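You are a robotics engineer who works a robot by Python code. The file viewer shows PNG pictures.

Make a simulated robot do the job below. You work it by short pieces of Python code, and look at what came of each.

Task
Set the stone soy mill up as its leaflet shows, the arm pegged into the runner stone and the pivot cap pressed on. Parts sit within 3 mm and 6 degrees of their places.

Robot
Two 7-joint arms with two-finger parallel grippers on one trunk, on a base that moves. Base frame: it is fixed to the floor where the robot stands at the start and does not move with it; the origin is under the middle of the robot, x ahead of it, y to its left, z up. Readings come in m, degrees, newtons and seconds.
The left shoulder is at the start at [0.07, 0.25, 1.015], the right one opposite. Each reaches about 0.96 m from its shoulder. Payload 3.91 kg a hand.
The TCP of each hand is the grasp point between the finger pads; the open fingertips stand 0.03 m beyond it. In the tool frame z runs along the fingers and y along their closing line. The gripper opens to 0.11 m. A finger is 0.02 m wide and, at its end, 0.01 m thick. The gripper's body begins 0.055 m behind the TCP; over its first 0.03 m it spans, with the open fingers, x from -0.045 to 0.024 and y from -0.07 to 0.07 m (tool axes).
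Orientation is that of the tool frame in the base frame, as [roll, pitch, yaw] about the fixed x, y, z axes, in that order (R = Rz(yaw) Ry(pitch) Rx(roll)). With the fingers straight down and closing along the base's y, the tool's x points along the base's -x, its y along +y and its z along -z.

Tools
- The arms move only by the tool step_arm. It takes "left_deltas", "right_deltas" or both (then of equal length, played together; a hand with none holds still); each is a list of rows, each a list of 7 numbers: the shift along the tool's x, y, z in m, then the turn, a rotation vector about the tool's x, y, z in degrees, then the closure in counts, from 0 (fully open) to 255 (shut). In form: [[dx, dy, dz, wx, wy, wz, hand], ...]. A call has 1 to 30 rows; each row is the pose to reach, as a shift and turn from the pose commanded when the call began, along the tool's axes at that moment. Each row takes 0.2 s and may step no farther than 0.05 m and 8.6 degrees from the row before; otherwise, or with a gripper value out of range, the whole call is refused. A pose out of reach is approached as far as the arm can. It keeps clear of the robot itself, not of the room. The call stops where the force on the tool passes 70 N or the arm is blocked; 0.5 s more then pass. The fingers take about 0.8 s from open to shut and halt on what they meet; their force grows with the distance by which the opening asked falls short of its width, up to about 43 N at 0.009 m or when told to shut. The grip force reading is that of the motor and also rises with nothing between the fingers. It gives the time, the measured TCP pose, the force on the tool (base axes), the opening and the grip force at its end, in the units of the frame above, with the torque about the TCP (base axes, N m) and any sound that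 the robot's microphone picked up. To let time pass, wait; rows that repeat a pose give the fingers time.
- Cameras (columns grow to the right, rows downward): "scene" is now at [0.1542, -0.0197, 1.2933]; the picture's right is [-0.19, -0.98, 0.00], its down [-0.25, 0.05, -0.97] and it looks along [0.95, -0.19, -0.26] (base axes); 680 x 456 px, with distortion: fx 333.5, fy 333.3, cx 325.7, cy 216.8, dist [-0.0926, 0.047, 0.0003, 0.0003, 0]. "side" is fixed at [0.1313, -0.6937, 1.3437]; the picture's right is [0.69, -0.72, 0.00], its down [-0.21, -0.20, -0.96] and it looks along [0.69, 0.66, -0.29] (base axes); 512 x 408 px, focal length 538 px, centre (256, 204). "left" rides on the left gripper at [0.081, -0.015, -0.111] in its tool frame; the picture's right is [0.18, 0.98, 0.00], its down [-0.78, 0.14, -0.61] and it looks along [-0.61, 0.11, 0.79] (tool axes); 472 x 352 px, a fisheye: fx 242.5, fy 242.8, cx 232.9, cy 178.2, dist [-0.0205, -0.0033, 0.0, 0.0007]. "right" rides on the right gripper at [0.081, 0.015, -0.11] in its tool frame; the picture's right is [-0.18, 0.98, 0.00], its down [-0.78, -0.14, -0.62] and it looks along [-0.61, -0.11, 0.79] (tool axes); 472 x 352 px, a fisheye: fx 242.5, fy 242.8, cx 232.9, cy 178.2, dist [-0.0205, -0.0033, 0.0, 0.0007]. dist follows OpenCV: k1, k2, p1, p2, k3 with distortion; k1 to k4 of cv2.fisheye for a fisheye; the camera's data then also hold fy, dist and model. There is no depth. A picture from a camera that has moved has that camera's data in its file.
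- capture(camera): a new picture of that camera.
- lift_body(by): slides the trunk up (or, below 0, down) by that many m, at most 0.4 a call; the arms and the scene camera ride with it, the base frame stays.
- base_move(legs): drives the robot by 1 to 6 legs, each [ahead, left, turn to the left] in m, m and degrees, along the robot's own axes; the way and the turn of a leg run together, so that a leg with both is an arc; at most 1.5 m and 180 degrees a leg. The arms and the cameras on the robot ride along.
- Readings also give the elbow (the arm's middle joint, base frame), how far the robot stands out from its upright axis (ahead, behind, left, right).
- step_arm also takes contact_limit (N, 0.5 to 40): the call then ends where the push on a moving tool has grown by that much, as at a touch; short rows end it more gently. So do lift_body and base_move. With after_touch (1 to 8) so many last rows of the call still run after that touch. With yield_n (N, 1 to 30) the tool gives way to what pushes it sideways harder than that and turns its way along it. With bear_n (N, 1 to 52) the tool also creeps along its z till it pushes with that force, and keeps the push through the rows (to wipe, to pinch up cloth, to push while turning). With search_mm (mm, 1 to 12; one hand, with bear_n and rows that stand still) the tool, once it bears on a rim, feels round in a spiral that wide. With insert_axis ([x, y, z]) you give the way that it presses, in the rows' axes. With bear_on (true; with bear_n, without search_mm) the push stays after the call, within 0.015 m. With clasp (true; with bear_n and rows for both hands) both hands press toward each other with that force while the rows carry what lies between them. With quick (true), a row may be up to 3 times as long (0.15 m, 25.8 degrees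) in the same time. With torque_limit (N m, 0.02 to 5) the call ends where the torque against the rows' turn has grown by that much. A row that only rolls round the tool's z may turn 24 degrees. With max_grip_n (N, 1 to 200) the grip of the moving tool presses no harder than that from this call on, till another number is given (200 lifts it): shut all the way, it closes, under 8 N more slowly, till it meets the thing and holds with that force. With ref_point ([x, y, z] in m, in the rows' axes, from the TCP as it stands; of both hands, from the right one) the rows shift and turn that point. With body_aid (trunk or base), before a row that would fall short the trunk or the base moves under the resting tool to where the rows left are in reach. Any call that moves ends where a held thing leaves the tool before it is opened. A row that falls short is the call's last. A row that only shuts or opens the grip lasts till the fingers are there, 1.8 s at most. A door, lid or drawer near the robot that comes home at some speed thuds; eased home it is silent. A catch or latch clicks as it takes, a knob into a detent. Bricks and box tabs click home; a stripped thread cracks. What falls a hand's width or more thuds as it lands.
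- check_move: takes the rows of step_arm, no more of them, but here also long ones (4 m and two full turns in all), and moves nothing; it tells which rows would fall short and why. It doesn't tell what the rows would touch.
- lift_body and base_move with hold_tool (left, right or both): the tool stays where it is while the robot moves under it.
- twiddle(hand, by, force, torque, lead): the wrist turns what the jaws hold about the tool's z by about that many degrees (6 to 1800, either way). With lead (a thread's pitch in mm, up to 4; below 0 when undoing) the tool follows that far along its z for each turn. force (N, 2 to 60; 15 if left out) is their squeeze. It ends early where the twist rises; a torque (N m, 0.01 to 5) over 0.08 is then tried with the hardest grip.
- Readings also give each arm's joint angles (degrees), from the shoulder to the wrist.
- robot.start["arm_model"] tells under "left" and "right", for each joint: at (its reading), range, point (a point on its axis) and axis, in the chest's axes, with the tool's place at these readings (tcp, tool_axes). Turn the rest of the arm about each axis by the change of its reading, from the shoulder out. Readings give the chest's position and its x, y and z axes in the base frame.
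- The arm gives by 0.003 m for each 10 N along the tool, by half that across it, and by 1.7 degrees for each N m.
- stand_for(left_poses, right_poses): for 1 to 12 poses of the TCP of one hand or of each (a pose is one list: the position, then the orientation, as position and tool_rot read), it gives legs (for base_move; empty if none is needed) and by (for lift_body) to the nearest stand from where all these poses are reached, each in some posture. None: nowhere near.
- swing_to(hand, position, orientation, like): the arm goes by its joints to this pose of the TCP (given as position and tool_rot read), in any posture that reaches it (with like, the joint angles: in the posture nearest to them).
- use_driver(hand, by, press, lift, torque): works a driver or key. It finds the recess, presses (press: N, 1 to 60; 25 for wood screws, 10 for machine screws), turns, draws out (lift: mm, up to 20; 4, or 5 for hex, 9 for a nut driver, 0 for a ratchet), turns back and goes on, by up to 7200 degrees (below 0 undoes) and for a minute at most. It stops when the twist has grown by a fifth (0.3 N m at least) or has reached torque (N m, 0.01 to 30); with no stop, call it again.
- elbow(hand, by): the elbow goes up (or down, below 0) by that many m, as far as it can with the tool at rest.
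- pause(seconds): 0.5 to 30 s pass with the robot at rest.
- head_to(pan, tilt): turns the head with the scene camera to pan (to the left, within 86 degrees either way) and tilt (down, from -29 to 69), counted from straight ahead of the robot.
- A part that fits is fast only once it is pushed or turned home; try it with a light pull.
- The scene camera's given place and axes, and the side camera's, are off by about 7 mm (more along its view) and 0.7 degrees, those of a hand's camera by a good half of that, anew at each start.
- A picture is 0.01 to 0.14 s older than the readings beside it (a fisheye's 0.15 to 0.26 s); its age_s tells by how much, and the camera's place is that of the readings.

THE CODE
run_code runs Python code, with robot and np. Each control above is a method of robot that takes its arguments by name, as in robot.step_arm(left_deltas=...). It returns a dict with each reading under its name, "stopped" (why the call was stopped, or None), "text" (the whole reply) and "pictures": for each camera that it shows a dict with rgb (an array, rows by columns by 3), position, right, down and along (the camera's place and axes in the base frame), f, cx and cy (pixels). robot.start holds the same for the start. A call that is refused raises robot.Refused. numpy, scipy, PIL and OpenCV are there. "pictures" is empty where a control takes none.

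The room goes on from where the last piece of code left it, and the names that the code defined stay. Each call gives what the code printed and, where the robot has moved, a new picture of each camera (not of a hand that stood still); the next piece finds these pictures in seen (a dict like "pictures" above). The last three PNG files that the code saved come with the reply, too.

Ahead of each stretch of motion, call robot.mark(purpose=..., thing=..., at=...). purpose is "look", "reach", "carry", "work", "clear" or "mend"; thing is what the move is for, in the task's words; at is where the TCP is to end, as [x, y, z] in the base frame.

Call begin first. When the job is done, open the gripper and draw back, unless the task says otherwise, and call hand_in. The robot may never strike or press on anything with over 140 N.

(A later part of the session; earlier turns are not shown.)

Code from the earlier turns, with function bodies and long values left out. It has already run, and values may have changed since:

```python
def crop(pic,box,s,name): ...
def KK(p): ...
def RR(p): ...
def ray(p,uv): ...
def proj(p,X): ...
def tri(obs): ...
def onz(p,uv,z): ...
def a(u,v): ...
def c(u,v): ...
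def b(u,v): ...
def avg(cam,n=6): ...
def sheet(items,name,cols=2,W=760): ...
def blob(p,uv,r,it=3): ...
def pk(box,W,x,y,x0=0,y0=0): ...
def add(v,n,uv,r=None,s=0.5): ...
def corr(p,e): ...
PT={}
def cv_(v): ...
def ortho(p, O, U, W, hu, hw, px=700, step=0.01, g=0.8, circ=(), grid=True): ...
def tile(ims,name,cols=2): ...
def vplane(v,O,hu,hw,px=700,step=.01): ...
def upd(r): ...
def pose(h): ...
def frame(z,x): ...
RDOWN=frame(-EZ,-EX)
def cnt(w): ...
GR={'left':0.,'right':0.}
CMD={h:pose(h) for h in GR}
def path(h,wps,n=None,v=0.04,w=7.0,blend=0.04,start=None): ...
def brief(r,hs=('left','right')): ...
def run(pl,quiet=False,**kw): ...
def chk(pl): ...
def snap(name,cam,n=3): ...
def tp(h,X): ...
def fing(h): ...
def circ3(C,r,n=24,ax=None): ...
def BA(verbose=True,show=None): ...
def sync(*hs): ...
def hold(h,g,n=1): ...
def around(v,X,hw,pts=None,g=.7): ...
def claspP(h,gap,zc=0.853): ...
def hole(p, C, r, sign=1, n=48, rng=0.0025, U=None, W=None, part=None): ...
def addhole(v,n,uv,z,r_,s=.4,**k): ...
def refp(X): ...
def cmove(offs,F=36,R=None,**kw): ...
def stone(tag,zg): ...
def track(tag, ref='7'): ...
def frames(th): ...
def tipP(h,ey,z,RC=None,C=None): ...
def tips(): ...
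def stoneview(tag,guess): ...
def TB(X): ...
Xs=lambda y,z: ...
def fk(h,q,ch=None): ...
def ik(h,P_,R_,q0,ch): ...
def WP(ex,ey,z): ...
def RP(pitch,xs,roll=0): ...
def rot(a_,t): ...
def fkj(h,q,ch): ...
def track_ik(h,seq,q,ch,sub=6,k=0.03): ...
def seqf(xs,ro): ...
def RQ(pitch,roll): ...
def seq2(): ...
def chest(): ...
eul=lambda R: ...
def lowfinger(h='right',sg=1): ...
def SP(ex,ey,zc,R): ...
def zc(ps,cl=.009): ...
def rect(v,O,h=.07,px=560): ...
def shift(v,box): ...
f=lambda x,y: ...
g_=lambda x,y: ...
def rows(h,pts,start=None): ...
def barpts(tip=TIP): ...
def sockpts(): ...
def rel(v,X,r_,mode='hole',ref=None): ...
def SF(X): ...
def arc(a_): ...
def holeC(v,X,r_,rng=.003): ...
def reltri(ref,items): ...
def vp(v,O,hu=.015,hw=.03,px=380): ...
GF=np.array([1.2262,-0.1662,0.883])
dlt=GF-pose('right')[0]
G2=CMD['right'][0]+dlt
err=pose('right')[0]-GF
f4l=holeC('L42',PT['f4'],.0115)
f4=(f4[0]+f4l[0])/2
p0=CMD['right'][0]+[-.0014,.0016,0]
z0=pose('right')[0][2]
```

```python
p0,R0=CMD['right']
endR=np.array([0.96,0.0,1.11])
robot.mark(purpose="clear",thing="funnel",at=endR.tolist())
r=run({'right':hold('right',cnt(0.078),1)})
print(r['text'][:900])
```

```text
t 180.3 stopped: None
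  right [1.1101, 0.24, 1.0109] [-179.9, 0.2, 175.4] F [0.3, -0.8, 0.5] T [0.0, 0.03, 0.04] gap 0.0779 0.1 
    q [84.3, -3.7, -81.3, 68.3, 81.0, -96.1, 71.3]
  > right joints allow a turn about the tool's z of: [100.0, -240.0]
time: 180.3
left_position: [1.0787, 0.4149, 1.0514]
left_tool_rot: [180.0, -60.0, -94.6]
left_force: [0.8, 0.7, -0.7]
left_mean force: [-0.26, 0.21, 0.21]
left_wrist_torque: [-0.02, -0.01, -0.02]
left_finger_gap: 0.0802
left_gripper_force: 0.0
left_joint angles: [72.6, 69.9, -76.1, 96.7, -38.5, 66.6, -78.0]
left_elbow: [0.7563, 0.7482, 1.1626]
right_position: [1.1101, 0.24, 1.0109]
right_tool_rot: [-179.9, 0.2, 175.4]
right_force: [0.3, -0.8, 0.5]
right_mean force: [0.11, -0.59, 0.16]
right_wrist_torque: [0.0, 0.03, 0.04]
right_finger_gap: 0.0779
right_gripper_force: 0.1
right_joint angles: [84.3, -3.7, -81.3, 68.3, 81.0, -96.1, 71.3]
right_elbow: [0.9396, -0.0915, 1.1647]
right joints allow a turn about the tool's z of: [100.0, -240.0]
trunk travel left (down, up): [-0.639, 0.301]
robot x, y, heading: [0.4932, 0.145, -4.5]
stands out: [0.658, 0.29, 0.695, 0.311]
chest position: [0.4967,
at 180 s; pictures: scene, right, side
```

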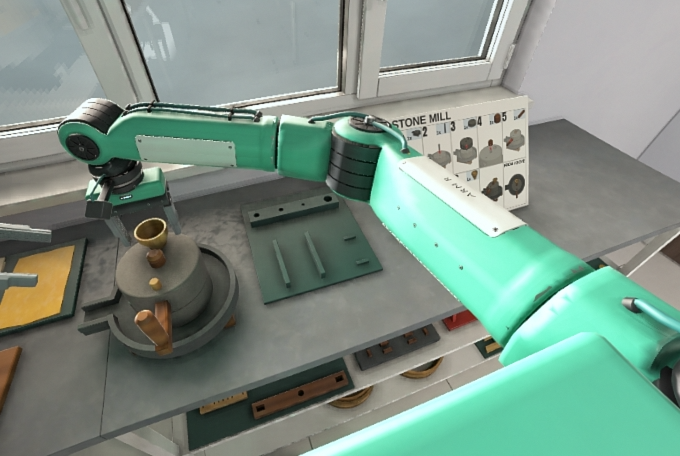

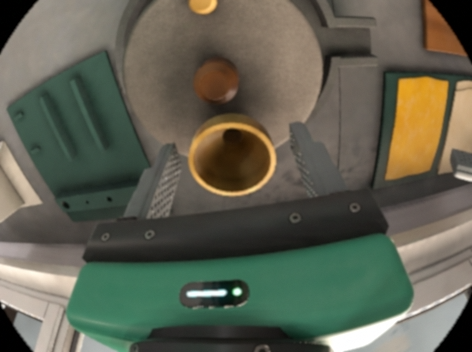

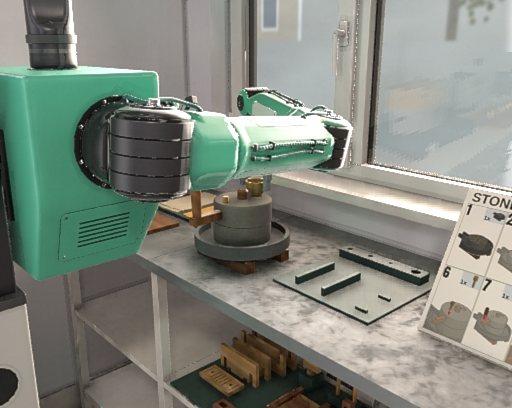

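```python
endR=np.array([1.00,0.04,1.10])
robot.mark(purpose="clear",thing="funnel",at=endR.tolist())
pts=path('right',[(p0+[0,0,0.08],RDOWN,cnt(0.078)),(endR,RDOWN,cnt(0.09))],blend=0.025)
print(len(pts)); print(np.round([p[0] for p in pts],3))
print(robot.check_move(right_deltas=rows('right',pts))['text'][:400])
```

```text
11
[[1.11  0.24  1.025]
 [1.11  0.24  1.053]
 [1.107 0.235 1.082]
 [1.095 0.213 1.092]
 [1.078 0.183 1.094]
 [1.062 0.153 1.095]
 [1.045 0.122 1.096]
 [1.028 0.092 1.098]
 [1.014 0.066 1.099]
 [1.005 0.049 1.1  ]
 [1.    0.04  1.1  ]]
every row is in reach
at 180 s; pictures: scene, side
```

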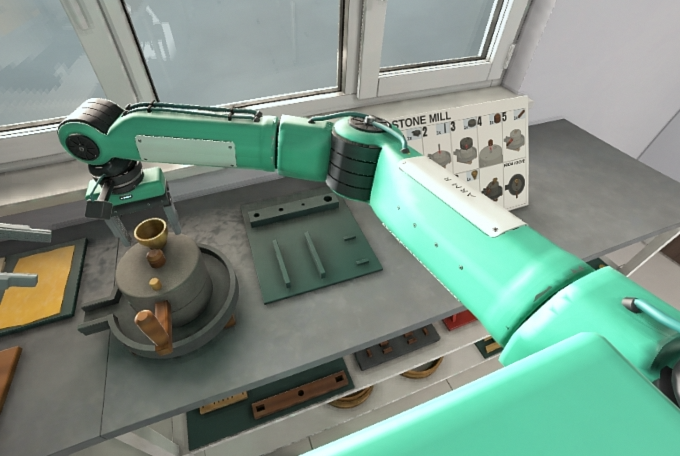

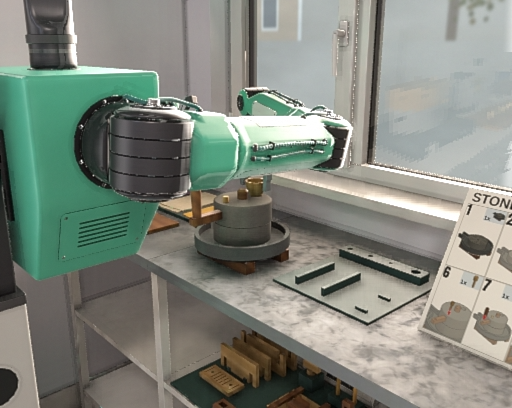

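```python
r=run({'right':pts})
robot.pause(seconds=0.5)
from PIL import Image
for c in ('scene','side','left','right'):
    snap('fin_'+c,c)
print(PT)
```

```text
t 183.1 stopped: None
  right [0.9986, 0.0407, 1.0997] [-179.9, 0.2, 175.0] F [-0.1, -0.8, 0.5] T [-0.01, 0.04, 0.02] gap 0.0902 0.1 
    q [84.3, 26.7, -69.7, 108.7, 90.5, -108.4, 81.7]
  > right joints allow a turn about the tool's z of: [90.0, -250.0]
{'ab': array([ 1.1809, -0.0978,  0.8259]), 'as': array([ 1.1704, -0.1856,  0.8258]), 'bh': array([1.0643, 0.2439, 0.9049]), 'cap': array([ 1.0528, -0.1396,  0.8309]), 'fun': array([ 1.227 , -0.1662,  0.8687]), 'han': array([ 1.2388, -0.0373,  0.9054]), 'peg': array([ 1.2334, -0.0972,  0.8573]), 'pin': array([1.2438, 0.0267, 0.9064]), 'pinb': array([1.2424, 0.0274, 0.8294]), 'rc': array([ 1.0796, -0.0237,  0.8811]), 'rf': array([ 1.1256, -0.0277,  0.8808]), 'rp': array([ 1.0247, -0.019 ,  0.8811]), 'sock': array([ 1.0052, -0.0174,  0.8554]), 't1': array([ 0.9807, -0.1948,  0.8044]), 't2': array([1.0036, 0.0826, 0.8046]), 'tip': array([1.0644, 0.2434, 0.9232]), 'ptop': array([1.0639, 0.2438, 0.9756]), 'rack': array([1.2461, 0.0272, 0.8258]), 'rc2': array([1.0582, 0.0026, 0.8807]), 'rf2': array([ 1.1032, -0.0037,  0.8814]), 'sock2': array([0.9843, 0.0129, 0.853 ]), 'f3': array([1.1107, 0.2354, 0.9593]), 'p3': array([1.0115, 0.2513, 0.9591]), 'f4': array([1.1107, 0.2385, 0.9594]), 'h4': array([0.9231, 0.2539, 0.9411]), 'p4': array([1.0107, 0.2475, 0.9592])}
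at 184 s; pictures: scene, right, side
```

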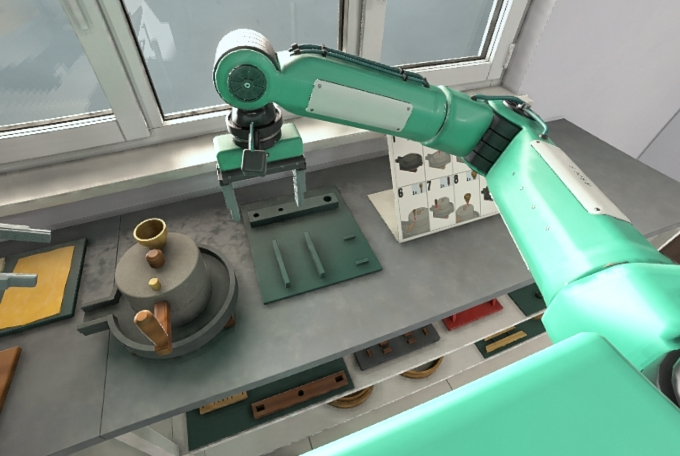

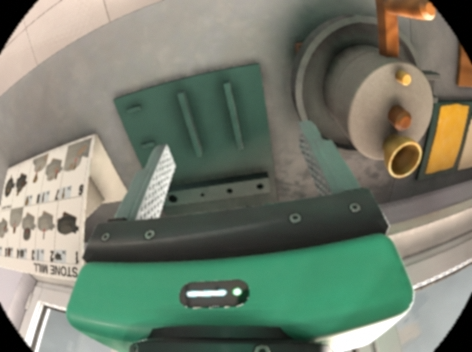

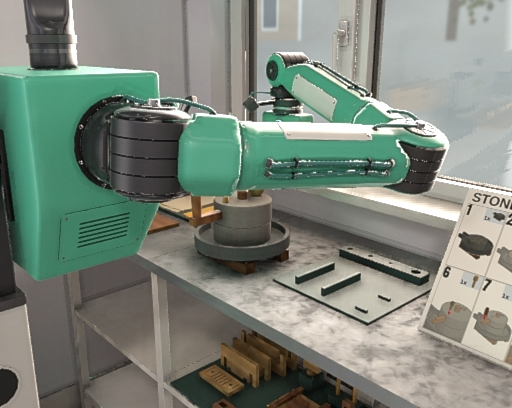

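```python
C0=np.array([1.02,0.247,0.95])
sheet([around('fin_scene',C0,85),around('fin_left',C0,150),around('fin_right',C0,90),around('fin_side',C0,70)],'a.png')
```

```text
at 184 s; pictures: a.png
```

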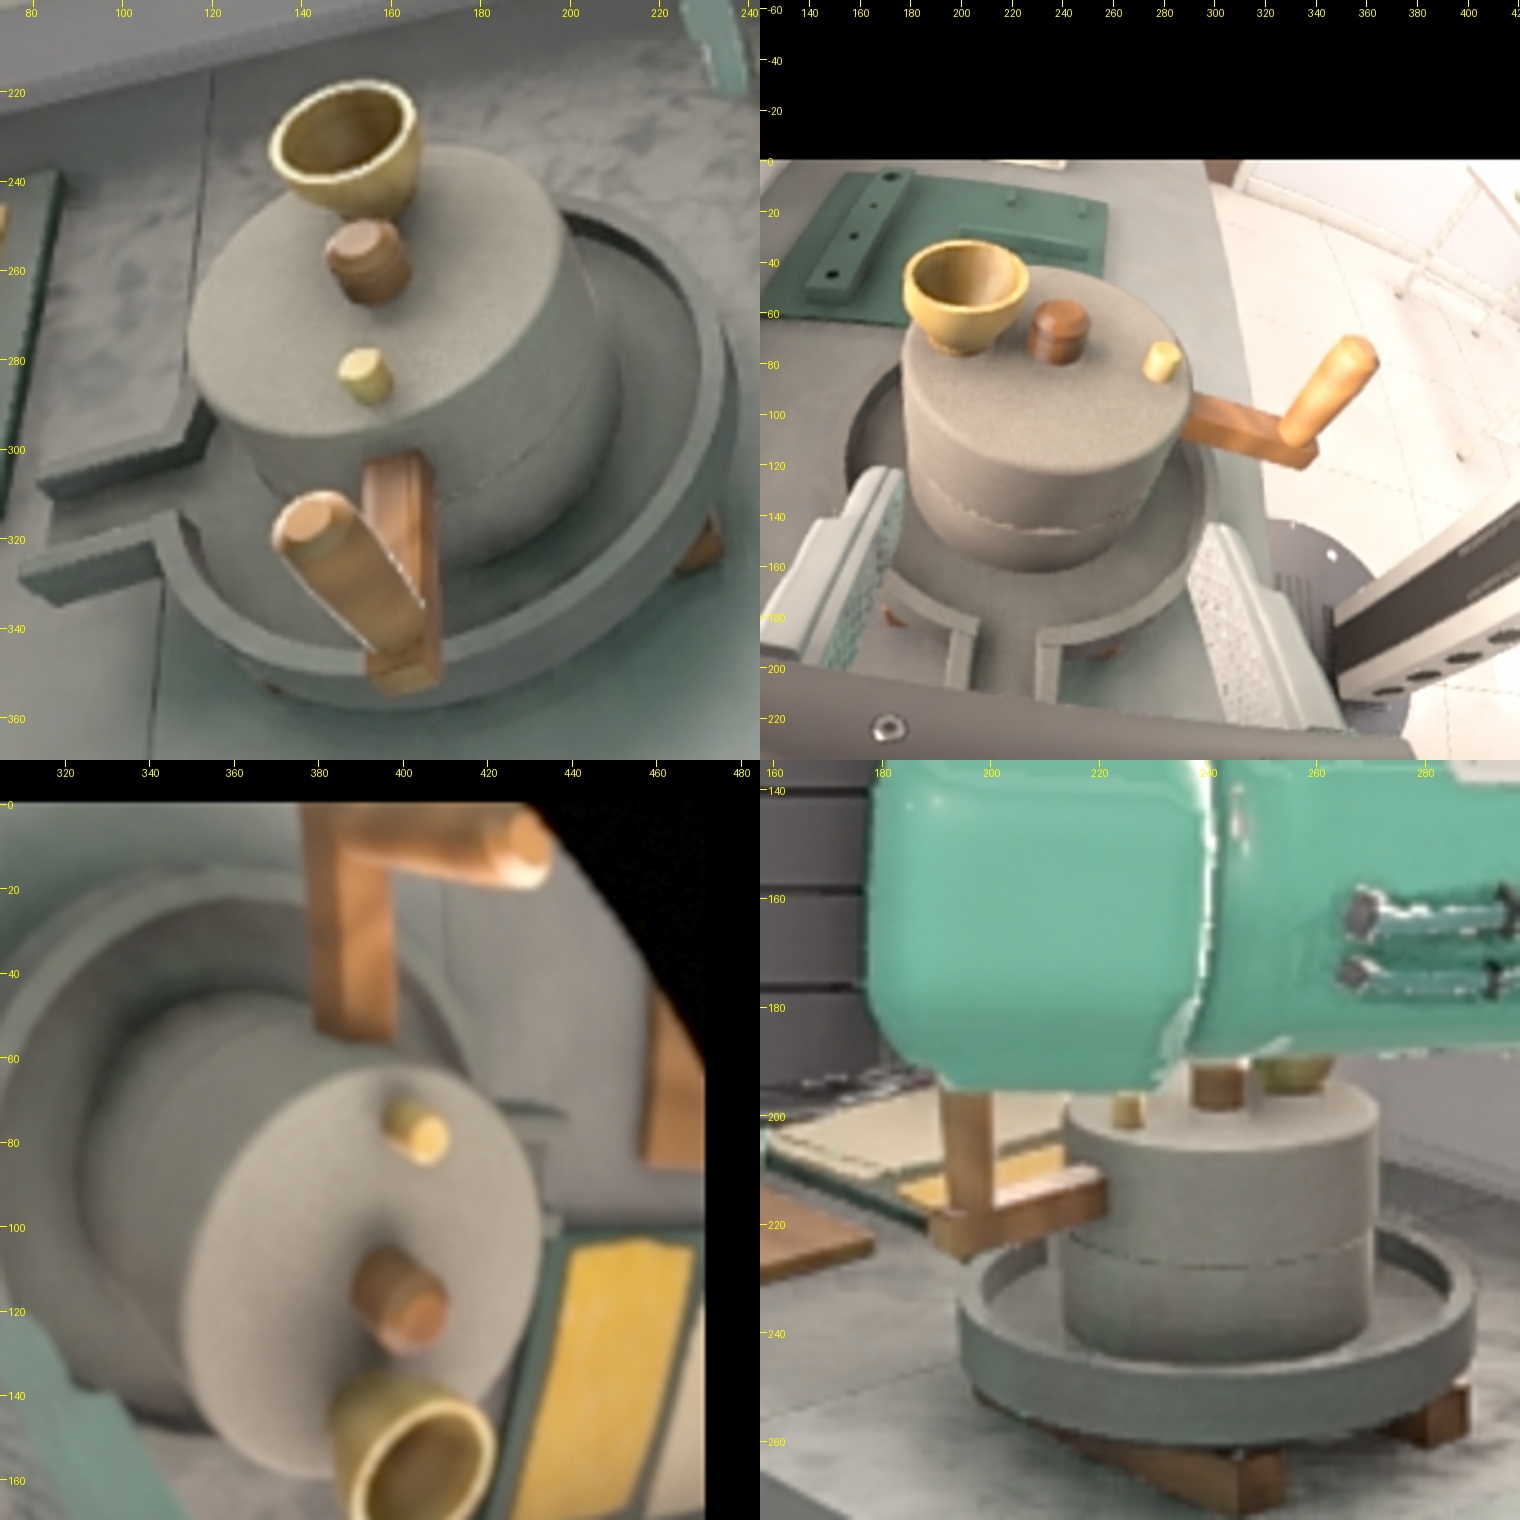

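View a.png

```text
The path a.png is not an absolute path, it should start with `/`. Maybe you meant /a.png?
```

```python
H=np.array([0.9228,0.2545,0.98]); F=np.array([1.1105,0.2395,0.98])
ims=[]
for v in ('fin_scene','fin_left','fin_right','fin_side'):
    ims.append(vp(v,H,.03,.055,380))
for v in ('fin_scene','fin_left','fin_right','fin_side'):
    ims.append(vp(v,F,.04,.05,380))
tile(ims,'a.png',cols=4)
```

```text
fin_scene right = [ 0.42 -0.91  0.  ]
fin_left right = [-0.77  0.64  0.  ]
fin_right right = [ 1.   -0.03  0.  ]
fin_side right = [ 0.77 -0.64  0.  ]
fin_scene right = [ 0.25 -0.97  0.  ]
fin_left right = [-1.   -0.04  0.  ]
fin_right right = [ 0.67 -0.74  0.  ]
fin_side right = [ 0.69 -0.72  0.  ]
at 184 s; pictures: a.png
```

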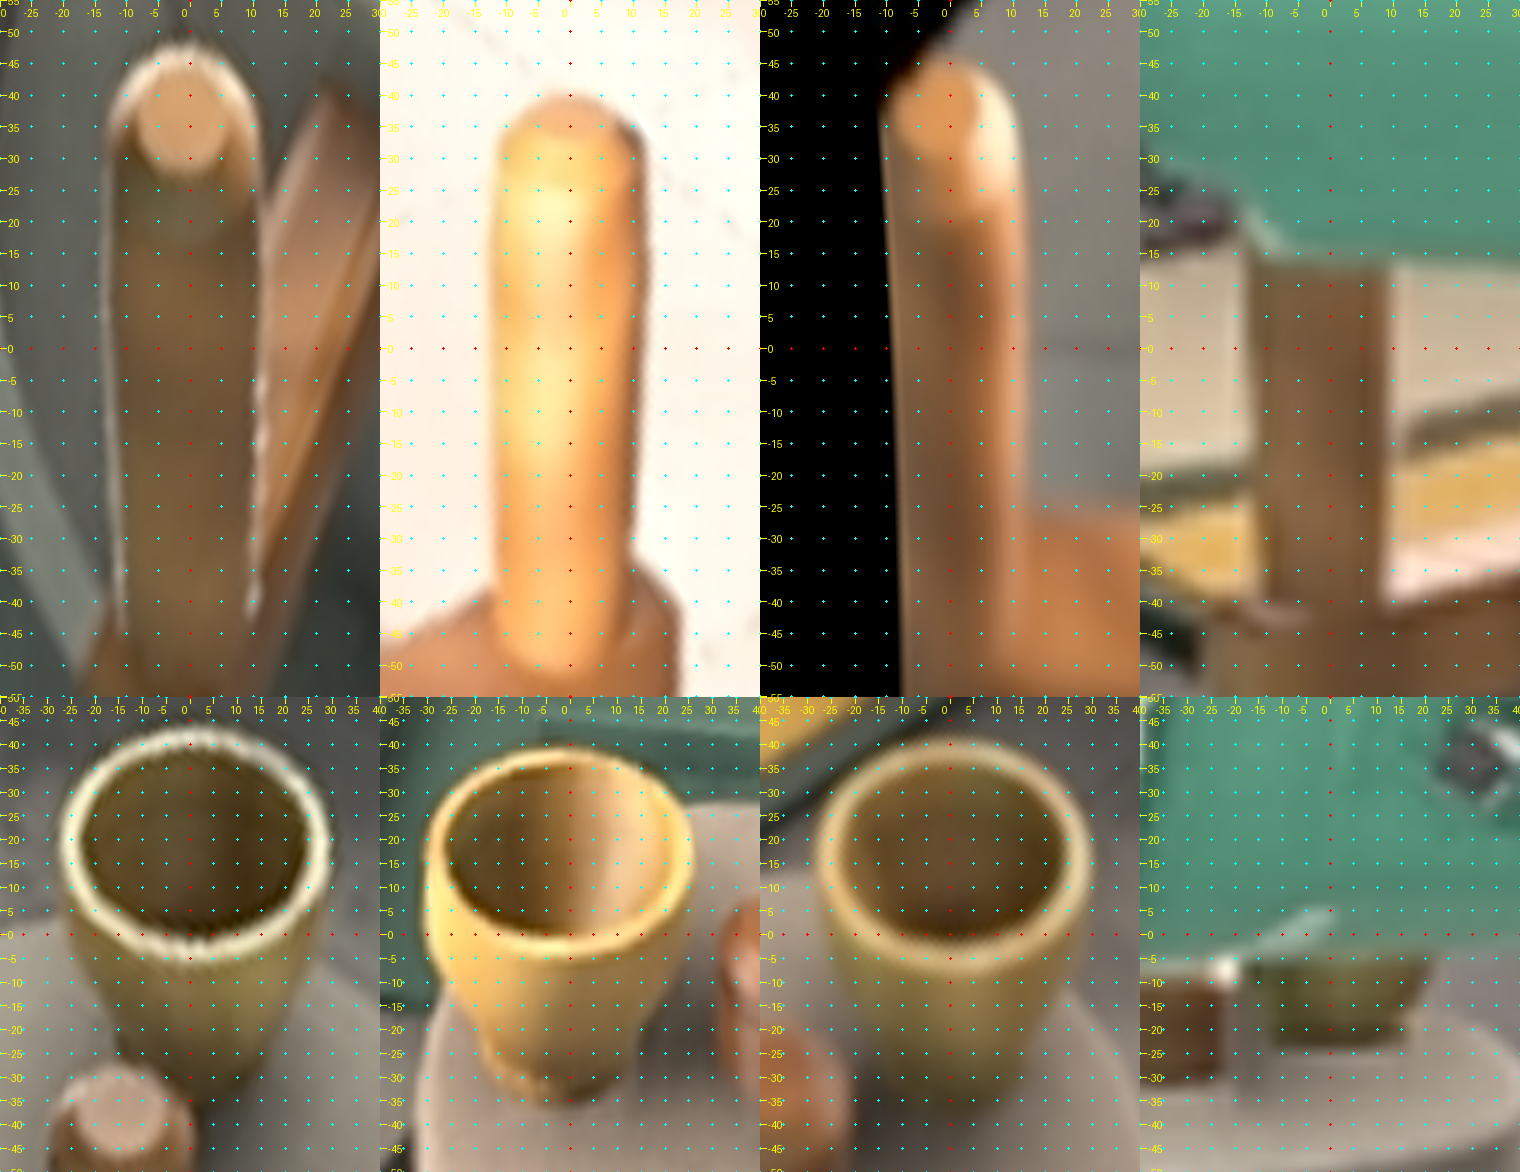

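Request:
hand_in()

```text
Handed in.
```

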